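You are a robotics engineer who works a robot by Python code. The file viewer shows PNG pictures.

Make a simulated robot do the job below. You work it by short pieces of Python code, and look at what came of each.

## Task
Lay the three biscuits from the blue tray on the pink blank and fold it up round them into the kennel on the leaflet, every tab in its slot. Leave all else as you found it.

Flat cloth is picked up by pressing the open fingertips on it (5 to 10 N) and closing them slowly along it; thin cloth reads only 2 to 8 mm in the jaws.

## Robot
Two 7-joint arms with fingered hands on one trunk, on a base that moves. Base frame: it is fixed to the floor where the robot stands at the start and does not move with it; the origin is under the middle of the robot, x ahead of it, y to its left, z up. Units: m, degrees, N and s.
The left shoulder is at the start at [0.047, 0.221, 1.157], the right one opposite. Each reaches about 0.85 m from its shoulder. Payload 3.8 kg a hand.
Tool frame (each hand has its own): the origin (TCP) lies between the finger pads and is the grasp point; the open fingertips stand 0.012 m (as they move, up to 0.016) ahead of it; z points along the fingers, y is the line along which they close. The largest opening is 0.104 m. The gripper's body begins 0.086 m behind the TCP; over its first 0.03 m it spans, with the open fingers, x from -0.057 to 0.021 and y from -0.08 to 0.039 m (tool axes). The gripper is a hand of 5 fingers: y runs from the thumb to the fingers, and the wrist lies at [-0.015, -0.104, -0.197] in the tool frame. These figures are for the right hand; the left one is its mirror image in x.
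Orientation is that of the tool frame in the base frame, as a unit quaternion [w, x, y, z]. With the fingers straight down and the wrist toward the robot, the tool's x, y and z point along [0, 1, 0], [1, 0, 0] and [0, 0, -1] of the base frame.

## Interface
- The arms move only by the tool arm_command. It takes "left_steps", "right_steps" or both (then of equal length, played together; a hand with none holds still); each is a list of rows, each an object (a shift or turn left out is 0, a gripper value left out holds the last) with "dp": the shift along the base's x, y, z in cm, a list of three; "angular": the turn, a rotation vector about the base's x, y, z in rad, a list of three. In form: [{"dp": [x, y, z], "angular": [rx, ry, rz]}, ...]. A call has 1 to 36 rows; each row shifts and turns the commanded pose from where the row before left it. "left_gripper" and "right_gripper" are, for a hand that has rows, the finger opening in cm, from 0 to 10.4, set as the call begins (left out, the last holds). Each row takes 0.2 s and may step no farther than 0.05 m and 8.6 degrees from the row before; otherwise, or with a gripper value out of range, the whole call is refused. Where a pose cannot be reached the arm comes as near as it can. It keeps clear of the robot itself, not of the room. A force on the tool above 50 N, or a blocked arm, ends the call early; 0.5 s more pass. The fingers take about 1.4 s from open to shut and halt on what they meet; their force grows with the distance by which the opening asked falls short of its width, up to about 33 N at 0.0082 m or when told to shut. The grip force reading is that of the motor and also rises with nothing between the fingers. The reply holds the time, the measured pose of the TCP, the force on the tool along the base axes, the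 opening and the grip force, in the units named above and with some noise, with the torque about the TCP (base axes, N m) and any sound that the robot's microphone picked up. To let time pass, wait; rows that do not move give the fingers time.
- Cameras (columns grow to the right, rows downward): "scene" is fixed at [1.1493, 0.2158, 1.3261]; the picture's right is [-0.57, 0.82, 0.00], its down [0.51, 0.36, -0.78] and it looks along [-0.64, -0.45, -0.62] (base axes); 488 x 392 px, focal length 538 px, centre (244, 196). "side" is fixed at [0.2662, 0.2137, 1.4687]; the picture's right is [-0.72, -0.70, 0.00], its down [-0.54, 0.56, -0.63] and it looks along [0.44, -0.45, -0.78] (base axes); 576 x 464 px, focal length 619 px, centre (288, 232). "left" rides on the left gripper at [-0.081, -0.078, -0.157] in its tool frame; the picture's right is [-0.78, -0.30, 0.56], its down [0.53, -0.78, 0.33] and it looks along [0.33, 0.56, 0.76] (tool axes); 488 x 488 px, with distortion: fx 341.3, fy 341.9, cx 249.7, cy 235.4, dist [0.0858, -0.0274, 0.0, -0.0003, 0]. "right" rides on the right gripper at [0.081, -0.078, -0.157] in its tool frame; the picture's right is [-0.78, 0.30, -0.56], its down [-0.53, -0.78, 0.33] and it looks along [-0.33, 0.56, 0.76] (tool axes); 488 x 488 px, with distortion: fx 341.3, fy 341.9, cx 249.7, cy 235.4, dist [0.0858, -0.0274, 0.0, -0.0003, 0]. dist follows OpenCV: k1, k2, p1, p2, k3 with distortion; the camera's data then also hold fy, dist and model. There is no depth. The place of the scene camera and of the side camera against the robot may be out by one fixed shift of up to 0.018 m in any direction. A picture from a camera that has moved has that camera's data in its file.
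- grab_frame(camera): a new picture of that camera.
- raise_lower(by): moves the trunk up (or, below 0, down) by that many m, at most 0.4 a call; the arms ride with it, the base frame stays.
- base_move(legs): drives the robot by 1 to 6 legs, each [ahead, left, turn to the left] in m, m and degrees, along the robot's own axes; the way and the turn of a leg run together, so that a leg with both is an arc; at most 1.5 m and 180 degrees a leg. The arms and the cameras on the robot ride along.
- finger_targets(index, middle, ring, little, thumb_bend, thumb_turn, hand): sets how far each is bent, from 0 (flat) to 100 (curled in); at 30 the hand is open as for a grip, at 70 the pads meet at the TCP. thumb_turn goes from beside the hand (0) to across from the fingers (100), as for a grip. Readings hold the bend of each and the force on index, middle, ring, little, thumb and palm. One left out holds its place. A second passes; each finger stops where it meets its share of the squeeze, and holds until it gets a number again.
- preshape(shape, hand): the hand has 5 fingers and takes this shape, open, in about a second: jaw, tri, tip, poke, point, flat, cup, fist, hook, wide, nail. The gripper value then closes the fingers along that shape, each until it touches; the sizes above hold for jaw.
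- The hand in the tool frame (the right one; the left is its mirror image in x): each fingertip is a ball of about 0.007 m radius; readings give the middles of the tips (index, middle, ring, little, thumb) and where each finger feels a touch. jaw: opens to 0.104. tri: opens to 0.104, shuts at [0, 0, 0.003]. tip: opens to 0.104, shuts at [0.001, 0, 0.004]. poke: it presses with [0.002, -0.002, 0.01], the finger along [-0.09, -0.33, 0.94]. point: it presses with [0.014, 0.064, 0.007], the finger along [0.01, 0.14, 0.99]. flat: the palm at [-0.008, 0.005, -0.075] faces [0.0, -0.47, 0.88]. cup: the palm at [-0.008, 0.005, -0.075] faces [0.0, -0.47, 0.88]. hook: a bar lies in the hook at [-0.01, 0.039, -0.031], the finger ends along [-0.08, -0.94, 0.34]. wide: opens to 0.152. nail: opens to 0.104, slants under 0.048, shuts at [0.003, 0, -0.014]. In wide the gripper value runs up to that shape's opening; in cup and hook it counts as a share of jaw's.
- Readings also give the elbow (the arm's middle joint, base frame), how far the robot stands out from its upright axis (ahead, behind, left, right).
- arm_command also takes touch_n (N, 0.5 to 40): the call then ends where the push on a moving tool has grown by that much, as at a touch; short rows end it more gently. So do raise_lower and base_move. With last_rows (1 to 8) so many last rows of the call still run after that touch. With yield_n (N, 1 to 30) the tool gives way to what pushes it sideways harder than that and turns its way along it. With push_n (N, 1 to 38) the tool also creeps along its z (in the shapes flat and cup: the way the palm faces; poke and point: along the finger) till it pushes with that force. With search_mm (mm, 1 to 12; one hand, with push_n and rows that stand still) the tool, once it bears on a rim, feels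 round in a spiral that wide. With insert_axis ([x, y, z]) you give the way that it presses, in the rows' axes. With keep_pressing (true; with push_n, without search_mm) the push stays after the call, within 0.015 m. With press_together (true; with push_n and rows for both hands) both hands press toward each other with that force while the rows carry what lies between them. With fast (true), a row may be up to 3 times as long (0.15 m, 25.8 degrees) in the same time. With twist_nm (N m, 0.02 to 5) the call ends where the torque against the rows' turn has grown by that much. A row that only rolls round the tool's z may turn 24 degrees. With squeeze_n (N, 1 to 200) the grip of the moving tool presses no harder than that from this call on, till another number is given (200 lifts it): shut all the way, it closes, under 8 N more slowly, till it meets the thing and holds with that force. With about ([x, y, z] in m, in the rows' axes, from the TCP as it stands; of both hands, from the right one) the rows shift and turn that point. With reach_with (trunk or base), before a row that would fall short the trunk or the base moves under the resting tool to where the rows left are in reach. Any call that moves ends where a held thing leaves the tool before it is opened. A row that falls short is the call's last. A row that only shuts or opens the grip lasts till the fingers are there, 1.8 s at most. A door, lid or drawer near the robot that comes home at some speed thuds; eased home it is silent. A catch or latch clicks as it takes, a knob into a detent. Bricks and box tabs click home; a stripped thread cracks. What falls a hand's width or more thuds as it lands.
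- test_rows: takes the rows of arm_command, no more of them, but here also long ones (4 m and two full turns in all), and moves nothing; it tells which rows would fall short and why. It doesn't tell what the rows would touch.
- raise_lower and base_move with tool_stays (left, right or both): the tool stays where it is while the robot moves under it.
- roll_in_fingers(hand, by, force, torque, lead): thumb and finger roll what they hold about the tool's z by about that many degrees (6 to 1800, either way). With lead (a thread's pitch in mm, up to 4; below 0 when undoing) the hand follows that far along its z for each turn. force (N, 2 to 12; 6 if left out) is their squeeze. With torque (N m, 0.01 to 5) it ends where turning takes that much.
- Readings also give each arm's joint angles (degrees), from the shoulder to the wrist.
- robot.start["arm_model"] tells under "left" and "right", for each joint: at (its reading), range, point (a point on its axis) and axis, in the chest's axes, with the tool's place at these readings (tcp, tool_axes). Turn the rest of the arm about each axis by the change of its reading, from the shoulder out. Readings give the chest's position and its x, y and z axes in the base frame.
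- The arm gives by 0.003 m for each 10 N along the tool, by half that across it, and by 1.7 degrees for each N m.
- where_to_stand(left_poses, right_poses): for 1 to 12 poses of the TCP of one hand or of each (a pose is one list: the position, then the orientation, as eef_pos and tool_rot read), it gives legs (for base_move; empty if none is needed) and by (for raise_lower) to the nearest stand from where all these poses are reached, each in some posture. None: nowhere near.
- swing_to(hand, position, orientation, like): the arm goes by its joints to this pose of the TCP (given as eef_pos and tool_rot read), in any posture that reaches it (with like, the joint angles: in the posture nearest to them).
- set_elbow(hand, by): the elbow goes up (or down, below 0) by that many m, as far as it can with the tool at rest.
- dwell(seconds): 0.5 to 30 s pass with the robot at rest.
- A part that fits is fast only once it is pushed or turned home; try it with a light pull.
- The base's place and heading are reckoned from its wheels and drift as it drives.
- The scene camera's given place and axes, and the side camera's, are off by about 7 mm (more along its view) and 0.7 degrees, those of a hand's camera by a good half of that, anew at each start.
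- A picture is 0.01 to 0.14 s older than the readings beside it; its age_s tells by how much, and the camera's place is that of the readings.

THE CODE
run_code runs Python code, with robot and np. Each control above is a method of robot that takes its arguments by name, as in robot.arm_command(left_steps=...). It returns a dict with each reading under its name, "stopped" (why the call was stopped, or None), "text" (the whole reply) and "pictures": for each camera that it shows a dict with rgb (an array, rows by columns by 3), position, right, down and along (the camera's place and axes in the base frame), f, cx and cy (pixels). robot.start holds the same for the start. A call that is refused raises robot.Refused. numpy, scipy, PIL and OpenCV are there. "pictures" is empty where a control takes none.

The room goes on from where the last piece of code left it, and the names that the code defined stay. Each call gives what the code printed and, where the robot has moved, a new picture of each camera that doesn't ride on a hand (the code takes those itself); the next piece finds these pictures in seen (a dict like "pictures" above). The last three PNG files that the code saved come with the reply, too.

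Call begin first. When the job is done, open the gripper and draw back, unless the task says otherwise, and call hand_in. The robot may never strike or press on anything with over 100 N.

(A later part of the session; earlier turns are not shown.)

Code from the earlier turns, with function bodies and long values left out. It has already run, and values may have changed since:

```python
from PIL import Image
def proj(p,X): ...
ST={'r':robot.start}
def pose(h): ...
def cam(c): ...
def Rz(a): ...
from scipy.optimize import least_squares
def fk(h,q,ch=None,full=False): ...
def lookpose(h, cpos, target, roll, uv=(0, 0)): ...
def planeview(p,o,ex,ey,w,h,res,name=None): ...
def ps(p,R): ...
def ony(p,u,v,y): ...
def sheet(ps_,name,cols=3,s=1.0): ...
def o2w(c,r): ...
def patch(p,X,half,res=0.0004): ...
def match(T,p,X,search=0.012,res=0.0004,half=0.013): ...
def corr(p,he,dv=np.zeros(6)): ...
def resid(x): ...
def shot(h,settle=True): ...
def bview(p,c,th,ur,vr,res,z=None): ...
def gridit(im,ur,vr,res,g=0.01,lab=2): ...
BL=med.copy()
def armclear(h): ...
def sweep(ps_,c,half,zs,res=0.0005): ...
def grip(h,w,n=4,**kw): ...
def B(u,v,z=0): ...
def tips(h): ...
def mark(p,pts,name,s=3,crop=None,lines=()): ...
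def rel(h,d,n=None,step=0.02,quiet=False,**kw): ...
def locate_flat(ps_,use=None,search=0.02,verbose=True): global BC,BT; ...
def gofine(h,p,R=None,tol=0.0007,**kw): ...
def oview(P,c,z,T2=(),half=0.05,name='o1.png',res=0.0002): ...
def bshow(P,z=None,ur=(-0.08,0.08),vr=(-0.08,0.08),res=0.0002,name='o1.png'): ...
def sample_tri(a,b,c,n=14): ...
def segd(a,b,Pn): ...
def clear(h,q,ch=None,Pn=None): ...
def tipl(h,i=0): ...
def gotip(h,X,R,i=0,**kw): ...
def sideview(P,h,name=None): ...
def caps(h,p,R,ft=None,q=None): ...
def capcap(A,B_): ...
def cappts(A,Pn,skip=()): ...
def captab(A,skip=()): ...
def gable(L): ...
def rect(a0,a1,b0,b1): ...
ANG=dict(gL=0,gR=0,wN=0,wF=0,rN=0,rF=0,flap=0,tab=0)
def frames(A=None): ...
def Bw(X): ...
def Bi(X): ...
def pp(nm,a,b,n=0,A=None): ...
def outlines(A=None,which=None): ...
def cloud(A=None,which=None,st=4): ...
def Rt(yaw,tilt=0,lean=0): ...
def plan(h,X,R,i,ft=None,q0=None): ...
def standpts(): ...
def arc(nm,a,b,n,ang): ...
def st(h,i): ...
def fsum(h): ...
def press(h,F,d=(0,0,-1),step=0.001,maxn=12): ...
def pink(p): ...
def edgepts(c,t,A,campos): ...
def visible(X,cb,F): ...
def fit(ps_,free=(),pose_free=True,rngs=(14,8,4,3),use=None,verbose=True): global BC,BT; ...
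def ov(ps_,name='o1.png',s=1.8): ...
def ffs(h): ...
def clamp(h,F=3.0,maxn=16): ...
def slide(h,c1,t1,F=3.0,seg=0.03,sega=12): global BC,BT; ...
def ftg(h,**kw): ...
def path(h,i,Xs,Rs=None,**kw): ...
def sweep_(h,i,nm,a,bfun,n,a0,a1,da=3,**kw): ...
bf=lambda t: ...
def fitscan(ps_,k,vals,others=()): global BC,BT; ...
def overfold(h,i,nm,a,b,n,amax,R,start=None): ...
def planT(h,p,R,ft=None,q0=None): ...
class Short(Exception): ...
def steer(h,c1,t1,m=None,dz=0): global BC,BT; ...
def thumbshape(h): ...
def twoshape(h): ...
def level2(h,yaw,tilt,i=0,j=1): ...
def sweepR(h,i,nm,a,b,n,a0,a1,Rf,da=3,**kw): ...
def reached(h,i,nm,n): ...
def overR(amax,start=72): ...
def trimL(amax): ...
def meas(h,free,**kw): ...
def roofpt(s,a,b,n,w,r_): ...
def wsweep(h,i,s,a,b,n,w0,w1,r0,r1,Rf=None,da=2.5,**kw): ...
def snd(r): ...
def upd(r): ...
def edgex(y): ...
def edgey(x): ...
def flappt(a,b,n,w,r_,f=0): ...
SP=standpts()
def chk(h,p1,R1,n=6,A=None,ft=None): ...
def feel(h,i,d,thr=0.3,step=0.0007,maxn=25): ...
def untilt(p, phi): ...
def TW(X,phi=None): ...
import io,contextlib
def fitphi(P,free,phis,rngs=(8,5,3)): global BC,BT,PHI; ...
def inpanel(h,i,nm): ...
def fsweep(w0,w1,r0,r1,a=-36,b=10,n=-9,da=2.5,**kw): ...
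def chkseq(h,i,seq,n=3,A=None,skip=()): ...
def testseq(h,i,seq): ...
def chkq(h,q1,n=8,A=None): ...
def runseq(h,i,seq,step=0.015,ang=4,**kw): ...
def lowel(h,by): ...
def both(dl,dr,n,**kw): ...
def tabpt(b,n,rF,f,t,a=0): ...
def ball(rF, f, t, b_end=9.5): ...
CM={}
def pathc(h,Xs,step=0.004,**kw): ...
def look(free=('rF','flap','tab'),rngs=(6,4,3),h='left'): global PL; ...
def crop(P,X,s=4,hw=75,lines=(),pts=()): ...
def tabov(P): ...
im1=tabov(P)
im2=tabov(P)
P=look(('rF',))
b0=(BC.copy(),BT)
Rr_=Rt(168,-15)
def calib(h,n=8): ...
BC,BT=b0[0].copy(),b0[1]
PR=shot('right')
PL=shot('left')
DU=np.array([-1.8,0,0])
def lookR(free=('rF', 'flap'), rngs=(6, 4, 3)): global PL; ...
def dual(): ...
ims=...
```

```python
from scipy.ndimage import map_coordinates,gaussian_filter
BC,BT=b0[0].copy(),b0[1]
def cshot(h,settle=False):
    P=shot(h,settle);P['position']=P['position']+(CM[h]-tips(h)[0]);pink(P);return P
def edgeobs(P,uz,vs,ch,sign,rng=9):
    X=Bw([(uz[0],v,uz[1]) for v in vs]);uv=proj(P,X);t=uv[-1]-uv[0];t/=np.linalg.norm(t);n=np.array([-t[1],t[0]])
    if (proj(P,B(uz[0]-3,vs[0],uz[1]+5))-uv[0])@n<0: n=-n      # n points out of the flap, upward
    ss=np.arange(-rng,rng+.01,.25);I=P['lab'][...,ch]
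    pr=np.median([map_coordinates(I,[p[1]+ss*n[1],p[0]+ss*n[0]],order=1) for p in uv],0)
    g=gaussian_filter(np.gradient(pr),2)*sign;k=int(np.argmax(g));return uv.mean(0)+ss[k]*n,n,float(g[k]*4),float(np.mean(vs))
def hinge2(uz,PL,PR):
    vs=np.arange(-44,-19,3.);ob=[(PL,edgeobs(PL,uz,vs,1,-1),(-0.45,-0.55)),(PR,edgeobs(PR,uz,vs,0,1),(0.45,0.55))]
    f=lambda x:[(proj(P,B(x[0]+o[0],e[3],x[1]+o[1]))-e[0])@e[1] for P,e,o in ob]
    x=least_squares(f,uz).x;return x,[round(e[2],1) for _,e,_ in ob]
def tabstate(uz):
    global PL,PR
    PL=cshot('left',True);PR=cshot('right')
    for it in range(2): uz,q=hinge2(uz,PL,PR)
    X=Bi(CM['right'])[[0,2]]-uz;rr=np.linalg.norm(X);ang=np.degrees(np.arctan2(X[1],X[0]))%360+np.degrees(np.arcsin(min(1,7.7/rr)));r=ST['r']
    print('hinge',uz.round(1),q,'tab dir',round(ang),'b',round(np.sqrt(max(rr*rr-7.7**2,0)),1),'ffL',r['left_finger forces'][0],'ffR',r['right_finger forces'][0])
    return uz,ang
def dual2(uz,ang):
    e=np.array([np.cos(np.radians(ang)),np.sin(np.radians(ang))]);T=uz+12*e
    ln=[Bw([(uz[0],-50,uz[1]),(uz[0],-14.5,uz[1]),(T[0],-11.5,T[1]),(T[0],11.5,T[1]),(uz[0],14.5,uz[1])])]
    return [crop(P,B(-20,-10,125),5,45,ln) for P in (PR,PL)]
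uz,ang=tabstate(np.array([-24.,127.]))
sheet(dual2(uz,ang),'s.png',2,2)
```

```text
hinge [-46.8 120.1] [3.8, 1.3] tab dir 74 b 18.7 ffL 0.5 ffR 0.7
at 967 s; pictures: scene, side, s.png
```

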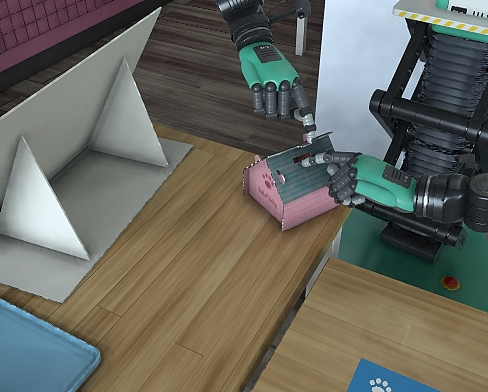

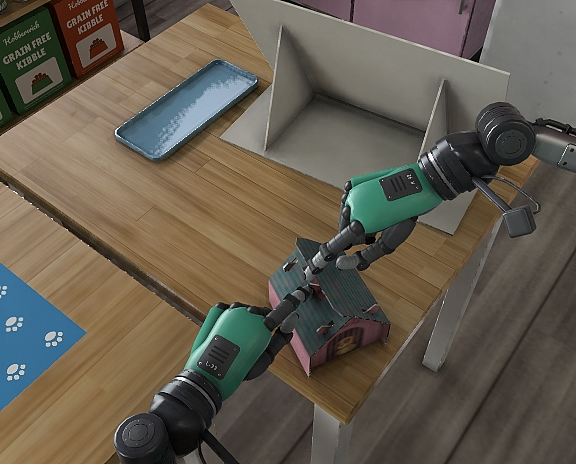

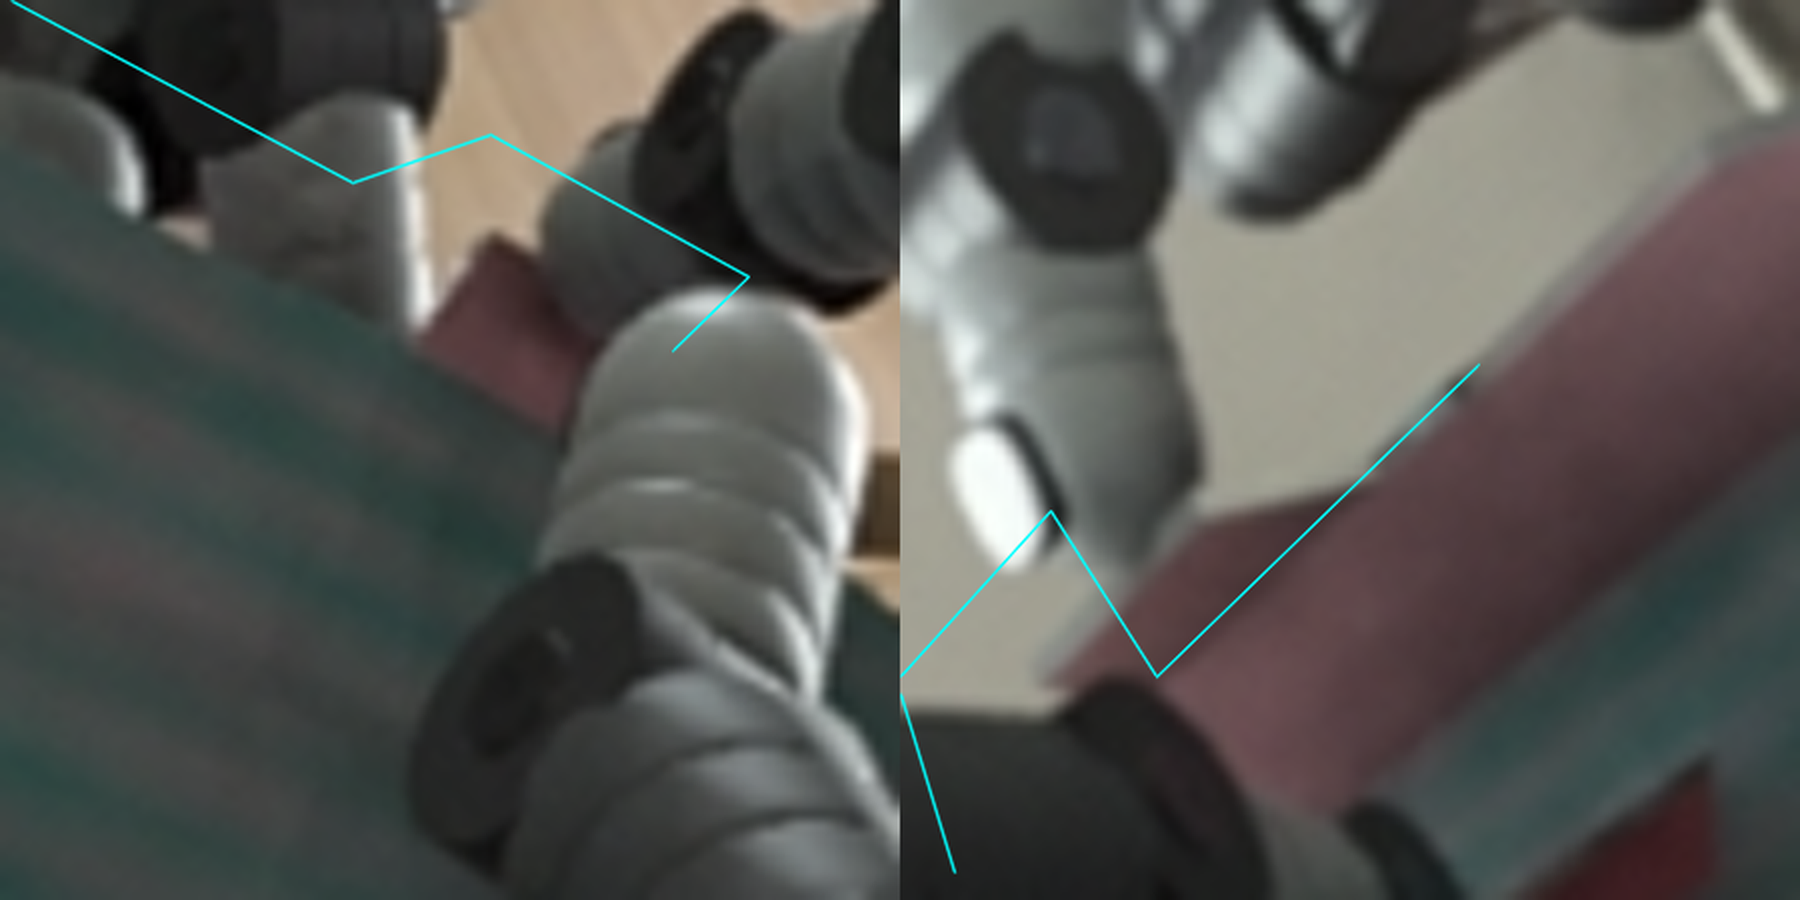

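```python
def hinge2(uz,PL,PR):
    ob=[(PL,edgeobs(PL,uz,np.arange(-44,-19,3.),1,-1),(-0.45,-0.55)),(PR,edgeobs(PR,uz,np.arange(-12,-3,1.5),1,1),(0.45,0.55))]
    f=lambda x:[(proj(P,B(x[0]+o[0],e[3],x[1]+o[1]))-e[0])@e[1] for P,e,o in ob]
    x=least_squares(f,uz).x;return x,[round(e[2],1) for _,e,_ in ob]
uz,ang=tabstate(np.array([-27.,126.]))
print(Bi(CM['right']),Bi(CM['left']))
sheet(dual2(uz,ang),'s.png',2,2)
```

```text
hinge [-29.8 122.5] [3.9, 5.0] tab dir 141 b 11.8 ffL 0.4 ffR 0.7
[-34.1474  -2.2071 135.9095] [-32.0239   0.      92.6744]
at 968 s; pictures: scene, side, s.png
```

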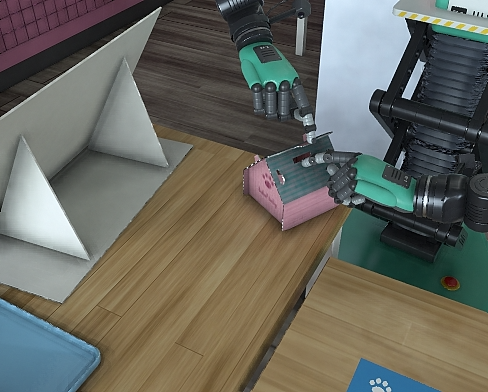

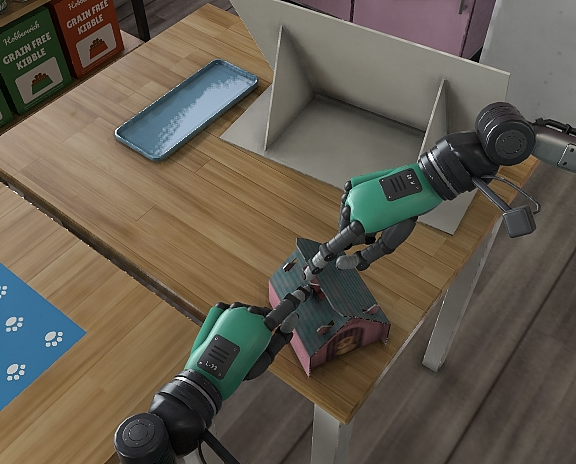

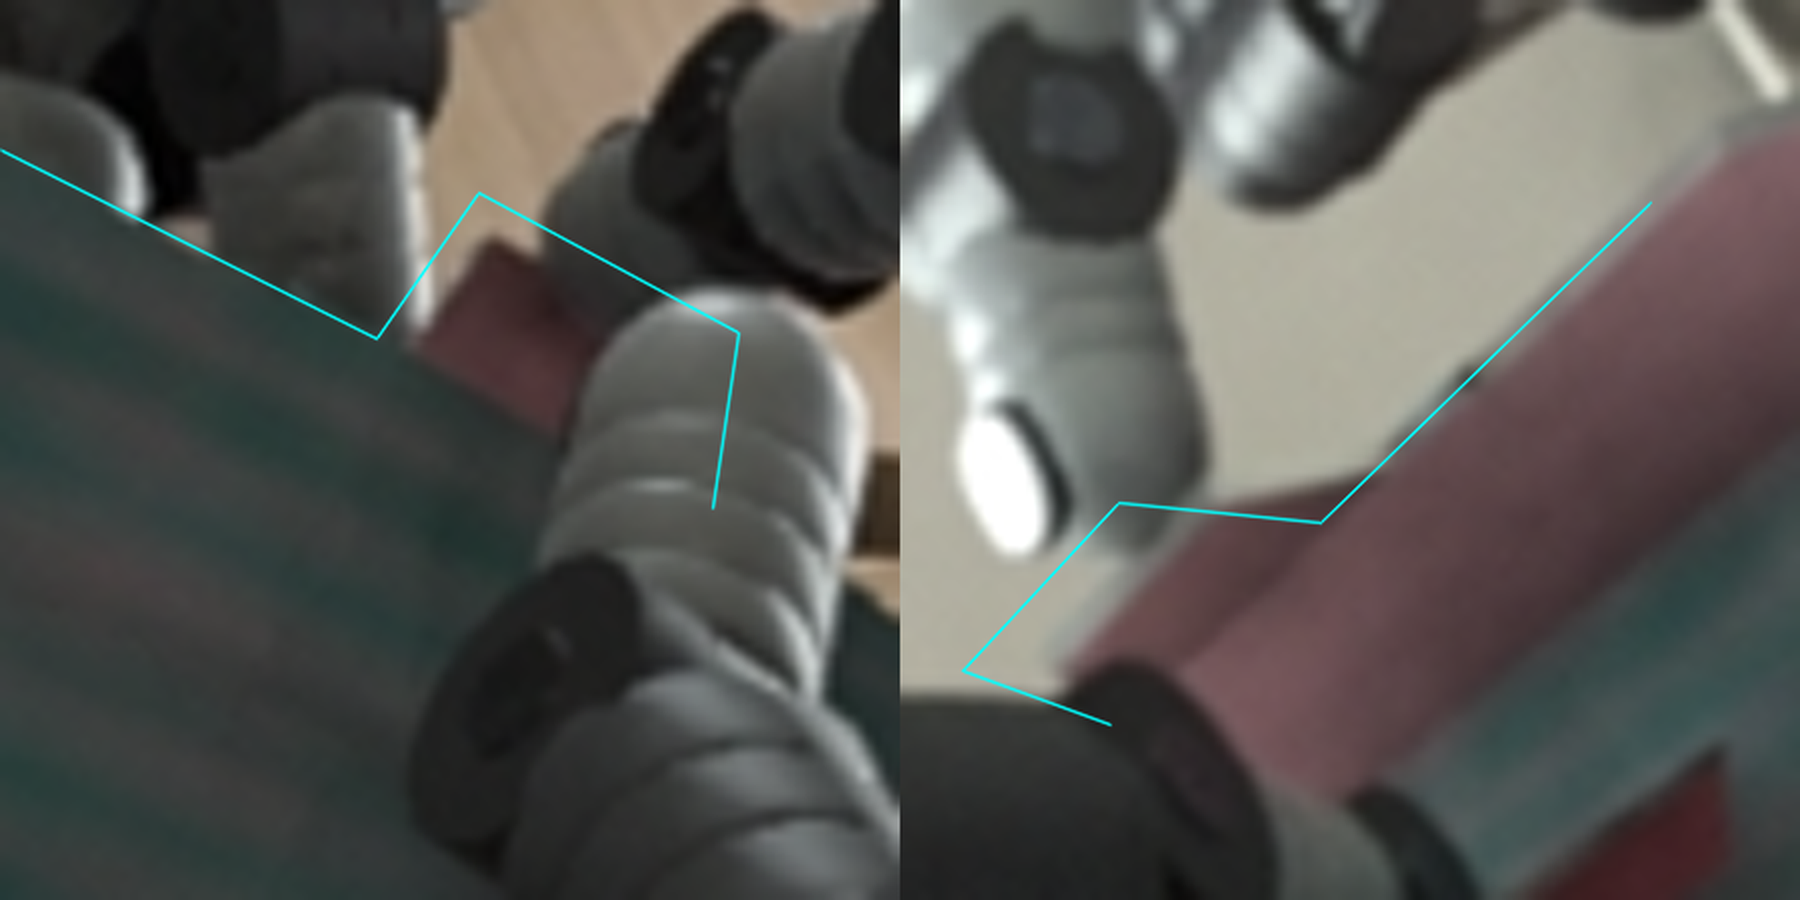

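```python
def org(P,X,hw):
    c=proj(P,X).astype(int);return np.array([int(np.clip(c[0]-hw,0,488-2*hw)),int(np.clip(c[1]-hw,0,488-2*hw))])
oR=org(PR,B(-20,-10,125),45);oL=org(PL,B(-20,-10,125),45)
def tri2(pr,pl):
    a=oR+np.array(pr)/10-0.5;b=oL+(np.array(pl)-[900,0])/10-0.5
    f=lambda x:np.r_[proj(PR,B(*x))-a,proj(PL,B(*x))-b];s=least_squares(f,[-25,-14,125]);return s.x.round(1),f(s.x).round(1)
print('base',tri2((415,350),(1375,468)));print('tip',tri2((492,237),(1195,495)))
print('ball in left',(proj(PL,CM['right'])-oL+0.5)*10+[900,0],'ball in right',(proj(PR,CM['right'])-oR+0.5)*10)
print(Bi(PL['position']),Bi(PR['position']))
```

```text
base (array([-25.3, -14.9, 124.7]), array([-2.1,  1.9, -2.5, -0.8]))
tip (array([-34.5, -11.1, 129.1]), array([-1.5,  1.5, -1.8, -0.6]))
ball in left [1048.2512  462.1277] ball in right [647.0341 252.4747]
[-172.2044 -173.6552  101.5067] [ 126.5192 -112.0642  251.2929]
at 968 s; pictures: none, as the robot has not moved
```

```python
def e_(a): return np.array([np.cos(np.radians(a)),np.sin(np.radians(a))])
def ballat(H,d,b=9.): 
    x=np.array(H)+b*e_(d)+7.7*e_(d-90);return B(x[0],0,x[1])
def dual3():
    global PL,PR
    PL=cshot('left',True);PR=cshot('right');r=ST['r'];print('ffL',r['left_finger forces'][0],'ffR',r['right_finger forces'][0],'touch',r.get('right_touch',''))
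    return [crop(P,B(-22,-10,122),5,45) for P in (PR,PL)]
ims=[]
for H,d in [((-27.5,123.2),170),((-27.8,122.5),185),((-28,122),200),((-28,122),215)]:
    pathc('right',[ballat(H,d,8.5)],step=0.0015);ims+=dual3()
sheet(ims,'s.png',4,1.08)
```

```text
ffL 0.0 ffR 0.9 touch [[0.0139, 0.0625, 0.0055], None, None, None, None]
ffL 0.0 ffR 1.3 touch [[0.0139, 0.061, 0.0062], None, None, None, None]
ffL 0.1 ffR 1.3 touch [[0.014, 0.0598, 0.0049], None, None, None, None]
ffL 0.3 ffR 1.4 touch [[0.0139, 0.0603, 0.0047], None, None, None, None]
at 974 s; pictures: scene, side, s.png
```

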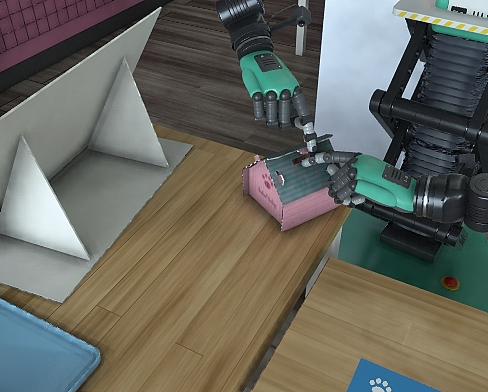

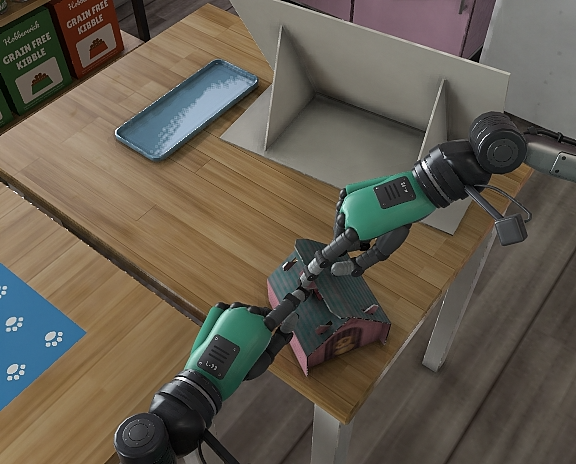

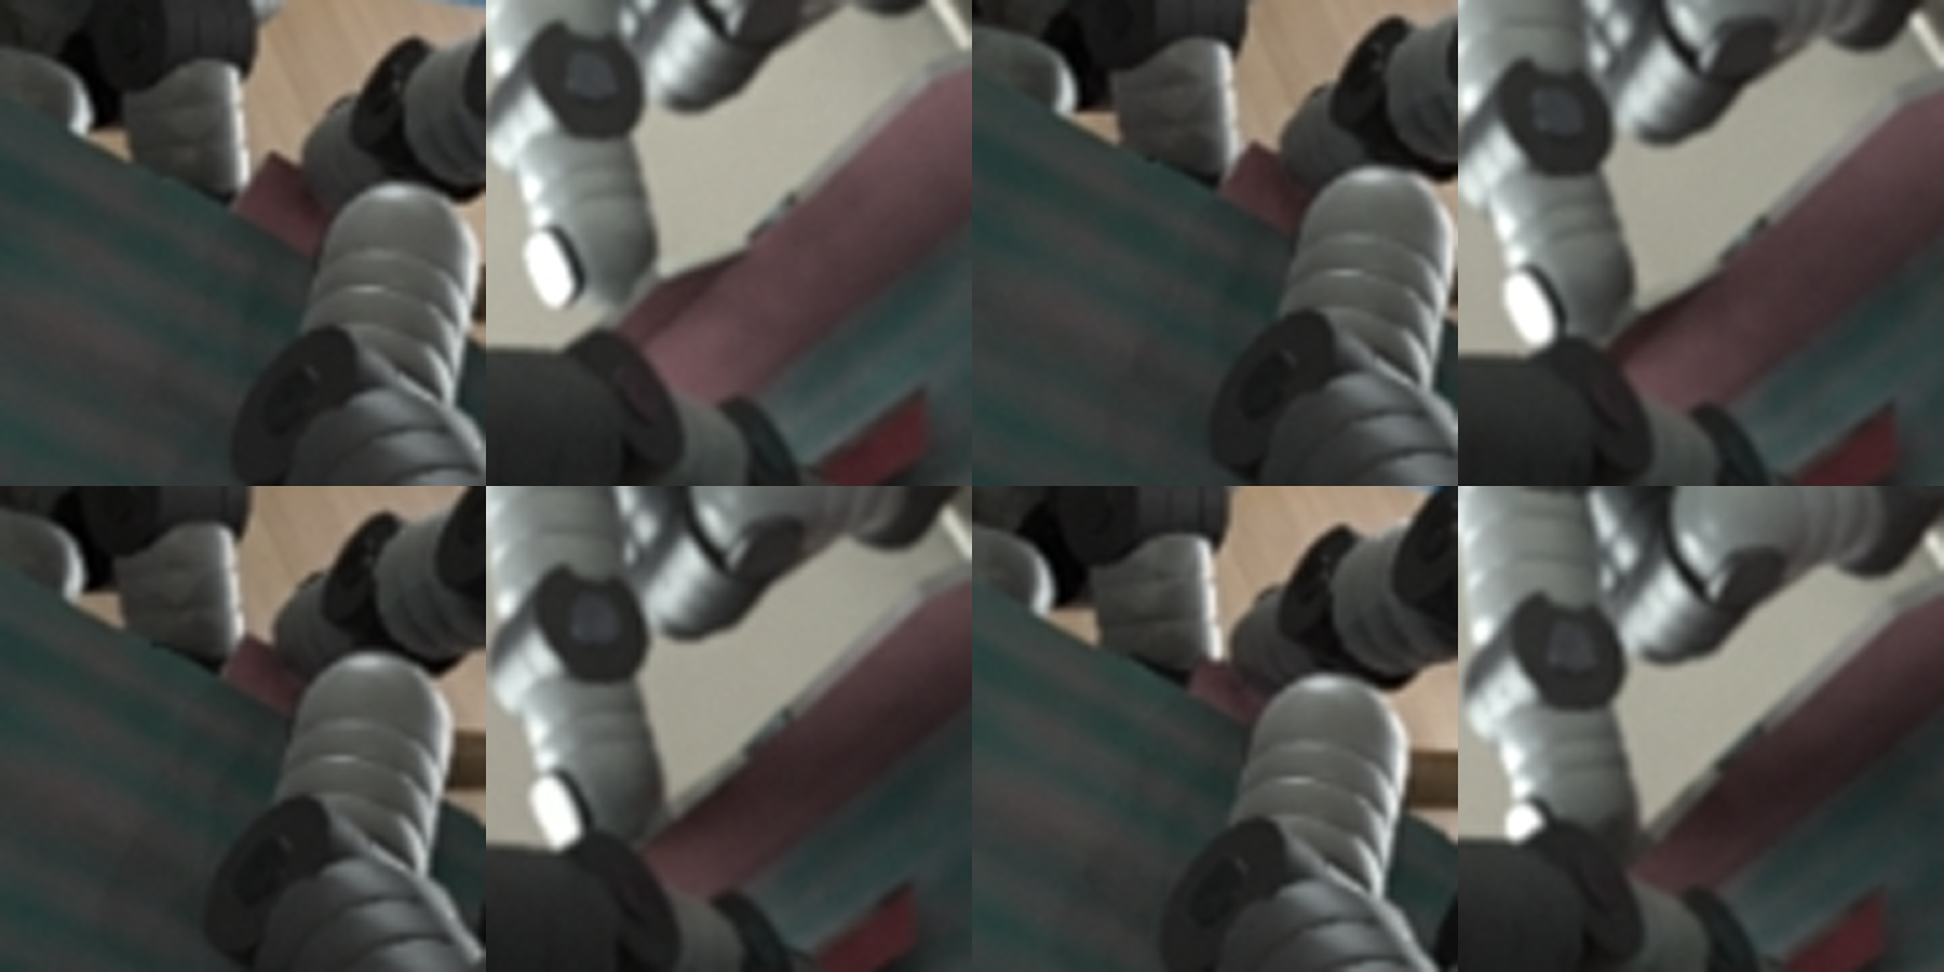

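```python
def cdir(h):
    r=ST['r'];t=r.get(h+'_touch')
    if not t or t[0] is None: return None
    d=Rz(BT).T@pose(h)[1]@(np.array(t[0])-tipl(h,0));return round((np.degrees(np.arctan2(d[2],d[0]))-90)%360),round(np.linalg.norm(d)*1000,1)
ims=[]
for k in range(2):
    pathc('right',[CM['right']+Rz(BT)@np.array([0,0,-0.0025])],step=0.001);ims+=dual3();print(Bi(CM['right']).round(1),cdir('right'))
pathc('right',[CM['right']+Rz(BT)@np.array([-0.001,0,0.010]),CM['right']+Rz(BT)@np.array([0.004,0,0.03])],step=0.002);ims+=dual3()
pathc('right',[CM['right']+Rz(BT)@np.array([0.03,0,0.012])],step=0.008);ims+=dual3()
sheet(ims,'s.png',4,1.08)
```

```text
ffL 0.0 ffR 1.5 touch [[0.0131, 0.0596, 0.0044], None, None, None, None]
[-39.4   0.  120.9] (192, np.float64(5.9))
ffL 0.0 ffR 1.2 touch [[0.0128, 0.0576, 0.0027], None, None, None, None]
[-39.4   0.  118.4] (210, np.float64(6.4))
ffL 0.2 ffR 0.1 touch 
ffL 0.2 ffR 0.1 touch
at 983 s; pictures: scene, side, s.png
```

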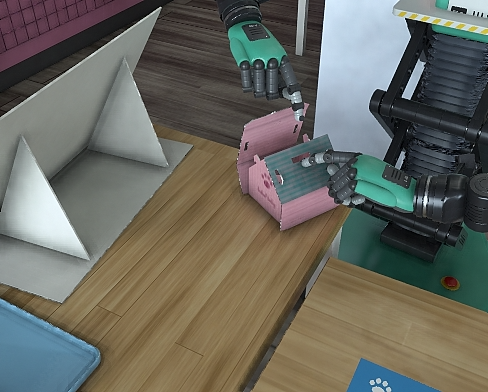

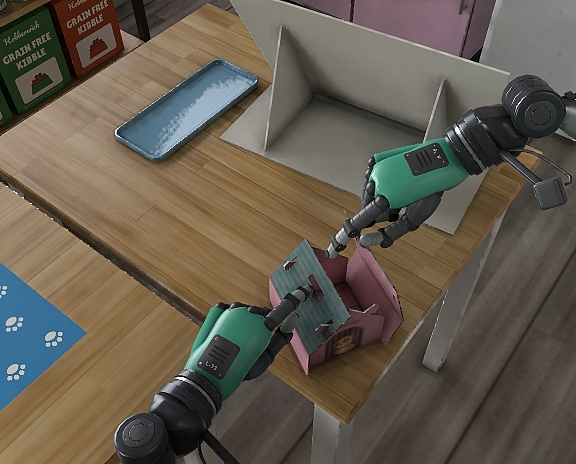

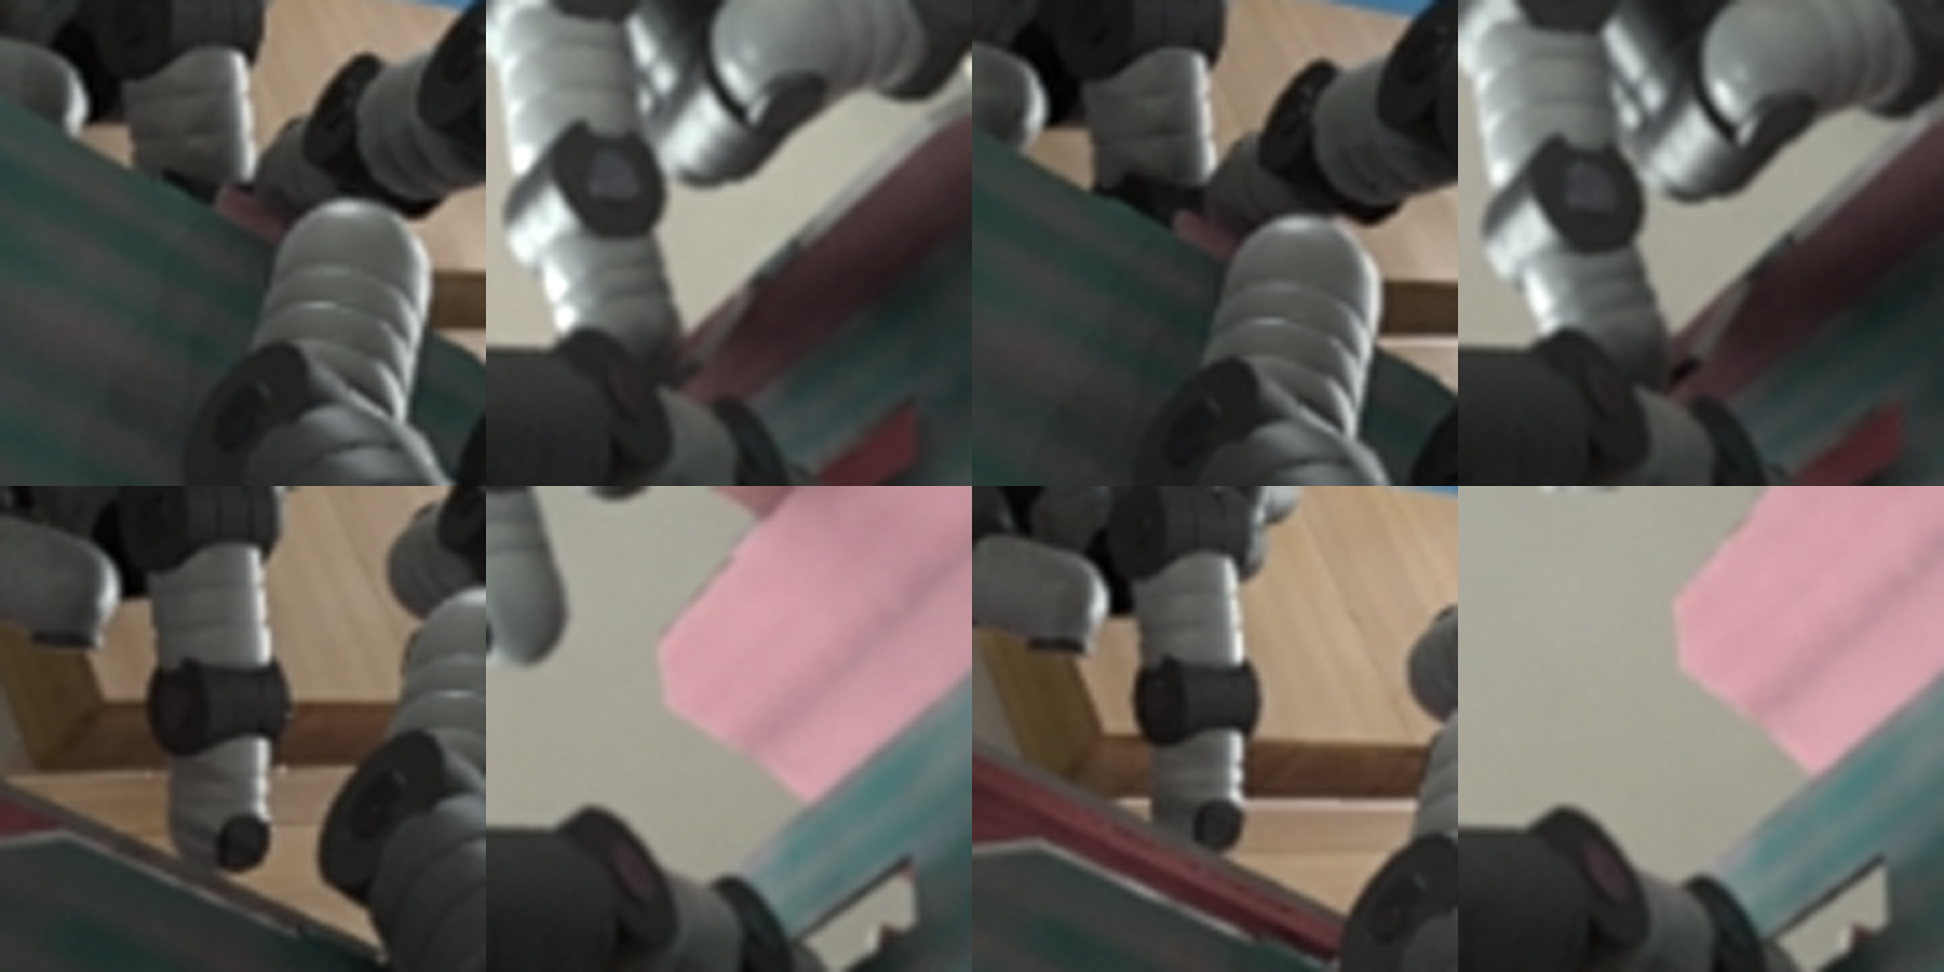

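```python
import os,glob
print(os.getcwd(),glob.glob('*.png'))
pics={k:v for k,v in globals().items() if isinstance(v,dict) and 'rgb' in v}
print({k:np.round(v['position'],2).tolist() for k,v in pics.items()})
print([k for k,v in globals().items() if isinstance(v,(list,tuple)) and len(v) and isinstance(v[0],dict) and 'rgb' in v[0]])
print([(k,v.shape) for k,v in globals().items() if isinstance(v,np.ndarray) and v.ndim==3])
PL=cshot('left',True);PR=cshot('right')
sheet([PR,PL],'s.png',2,1.9)
mark(cam('side'),[],'m2.png',7,(260,220,420,380));
```

```text
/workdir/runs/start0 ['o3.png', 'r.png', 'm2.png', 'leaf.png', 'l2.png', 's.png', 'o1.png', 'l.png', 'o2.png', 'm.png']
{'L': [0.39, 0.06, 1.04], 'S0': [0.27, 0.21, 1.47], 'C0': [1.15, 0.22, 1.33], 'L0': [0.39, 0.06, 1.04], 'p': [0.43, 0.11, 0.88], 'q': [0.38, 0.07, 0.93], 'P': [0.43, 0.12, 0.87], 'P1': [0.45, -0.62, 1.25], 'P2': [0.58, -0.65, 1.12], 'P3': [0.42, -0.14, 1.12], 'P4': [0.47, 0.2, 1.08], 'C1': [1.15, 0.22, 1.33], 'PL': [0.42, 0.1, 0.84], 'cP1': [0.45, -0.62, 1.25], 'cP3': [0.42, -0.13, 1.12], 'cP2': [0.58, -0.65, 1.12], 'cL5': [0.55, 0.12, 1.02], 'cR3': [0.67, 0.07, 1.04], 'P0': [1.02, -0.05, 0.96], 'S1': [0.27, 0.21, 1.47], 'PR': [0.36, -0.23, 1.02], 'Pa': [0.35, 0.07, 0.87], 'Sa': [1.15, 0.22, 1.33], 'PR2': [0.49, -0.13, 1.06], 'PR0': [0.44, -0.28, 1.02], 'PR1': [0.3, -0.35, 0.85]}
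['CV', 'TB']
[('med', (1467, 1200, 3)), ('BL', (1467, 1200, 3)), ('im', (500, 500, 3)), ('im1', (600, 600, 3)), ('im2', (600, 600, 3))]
at 984 s; pictures: scene, side, s.png, m2.png
```

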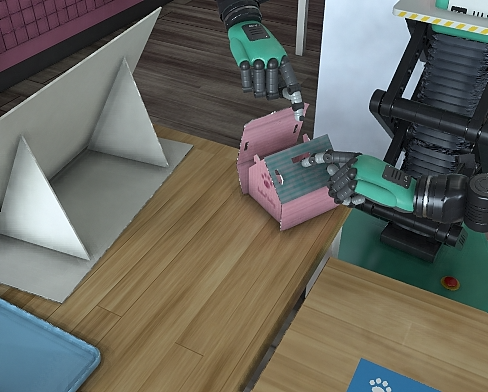

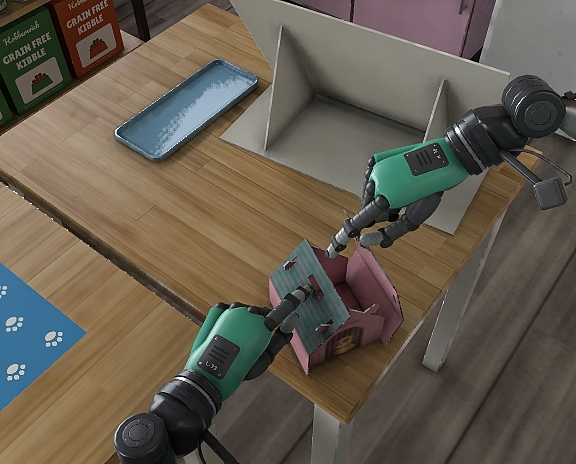

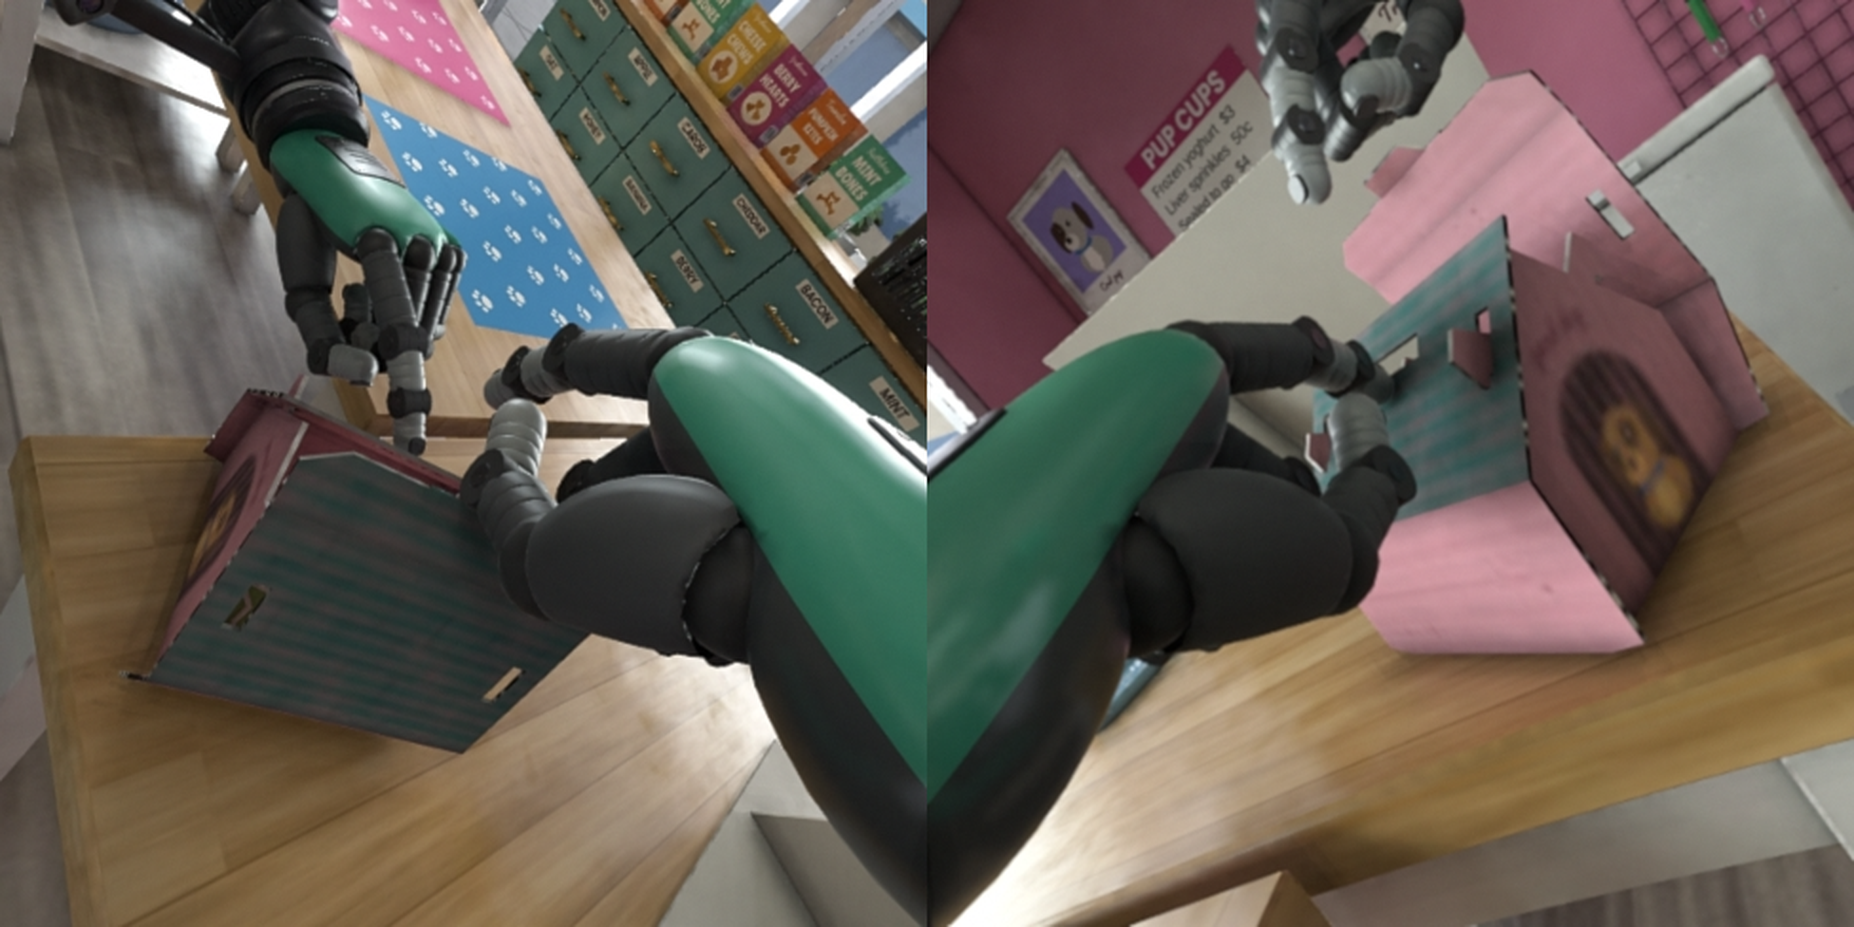

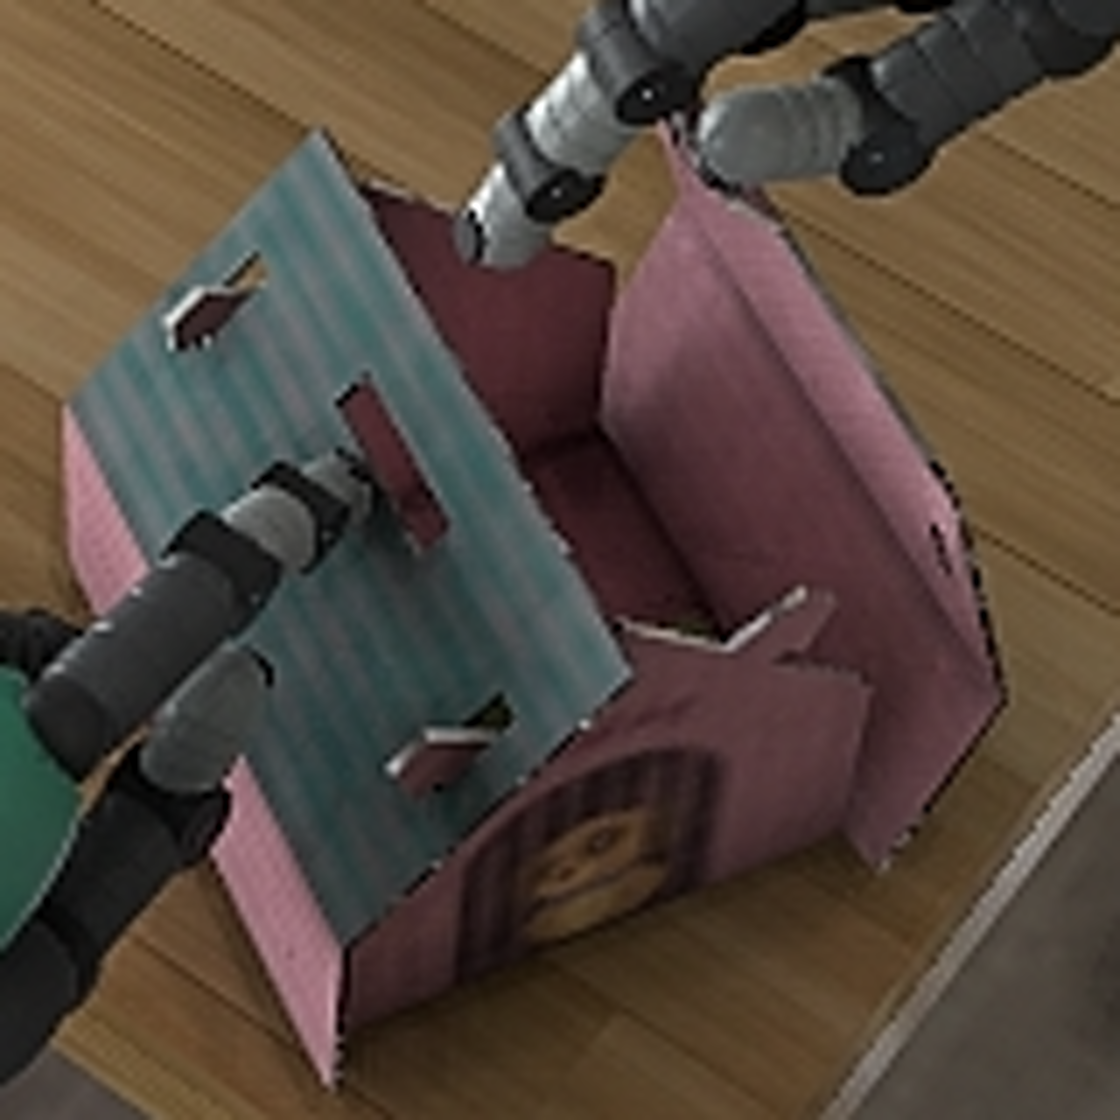

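View /workdir/runs/start0/leaf.png

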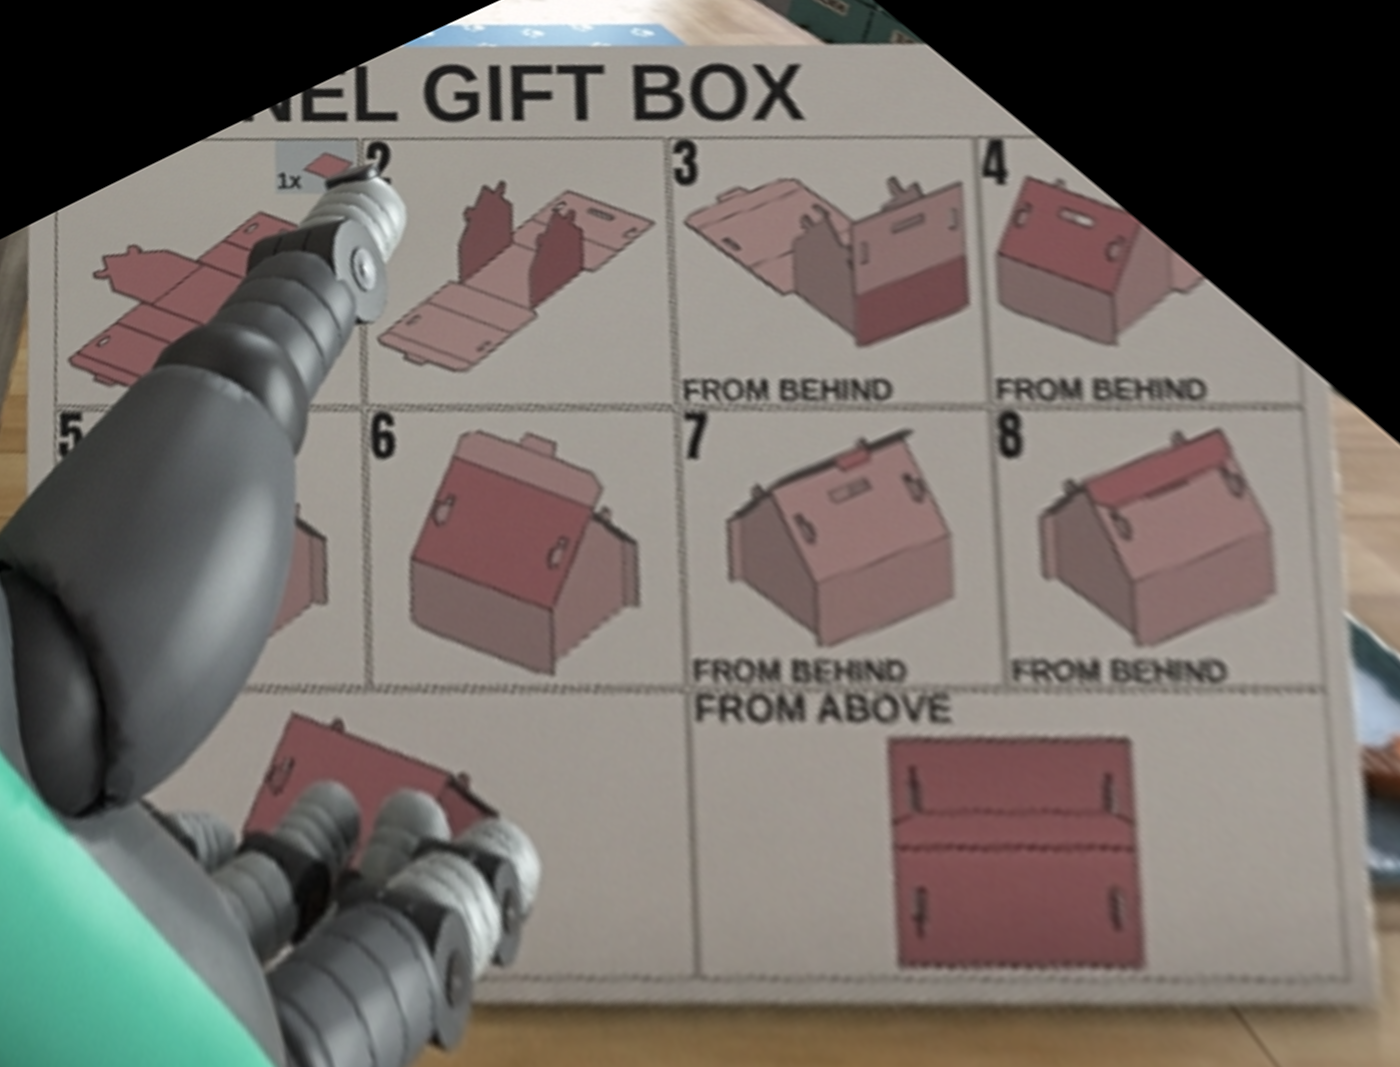

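```python
BC,BT=b0[0].copy(),b0[1];BC=B(-4,0,0)
ANG.update(wF=63,rF=33,flap=8,tab=30,rN=43)
fit([PL],['wF','rF','flap','tab'],rngs=(14,10,6,4,3))
ov([PL,PR],'o1.png',1.9)
Image.fromarray(np.clip(BL,0,255).astype(np.uint8)).save('m.png')
```

```text
fit [ 0.5138 -0.123 ] -113.12 {'wF': (67.2, 18, 18), 'rF': (40.0, 42, 42), 'flap': (5.7, 36, 36), 'tab': (30.6, 11, 12)} inl 162 / 180
at 984 s; pictures: o1.png, m.png
```

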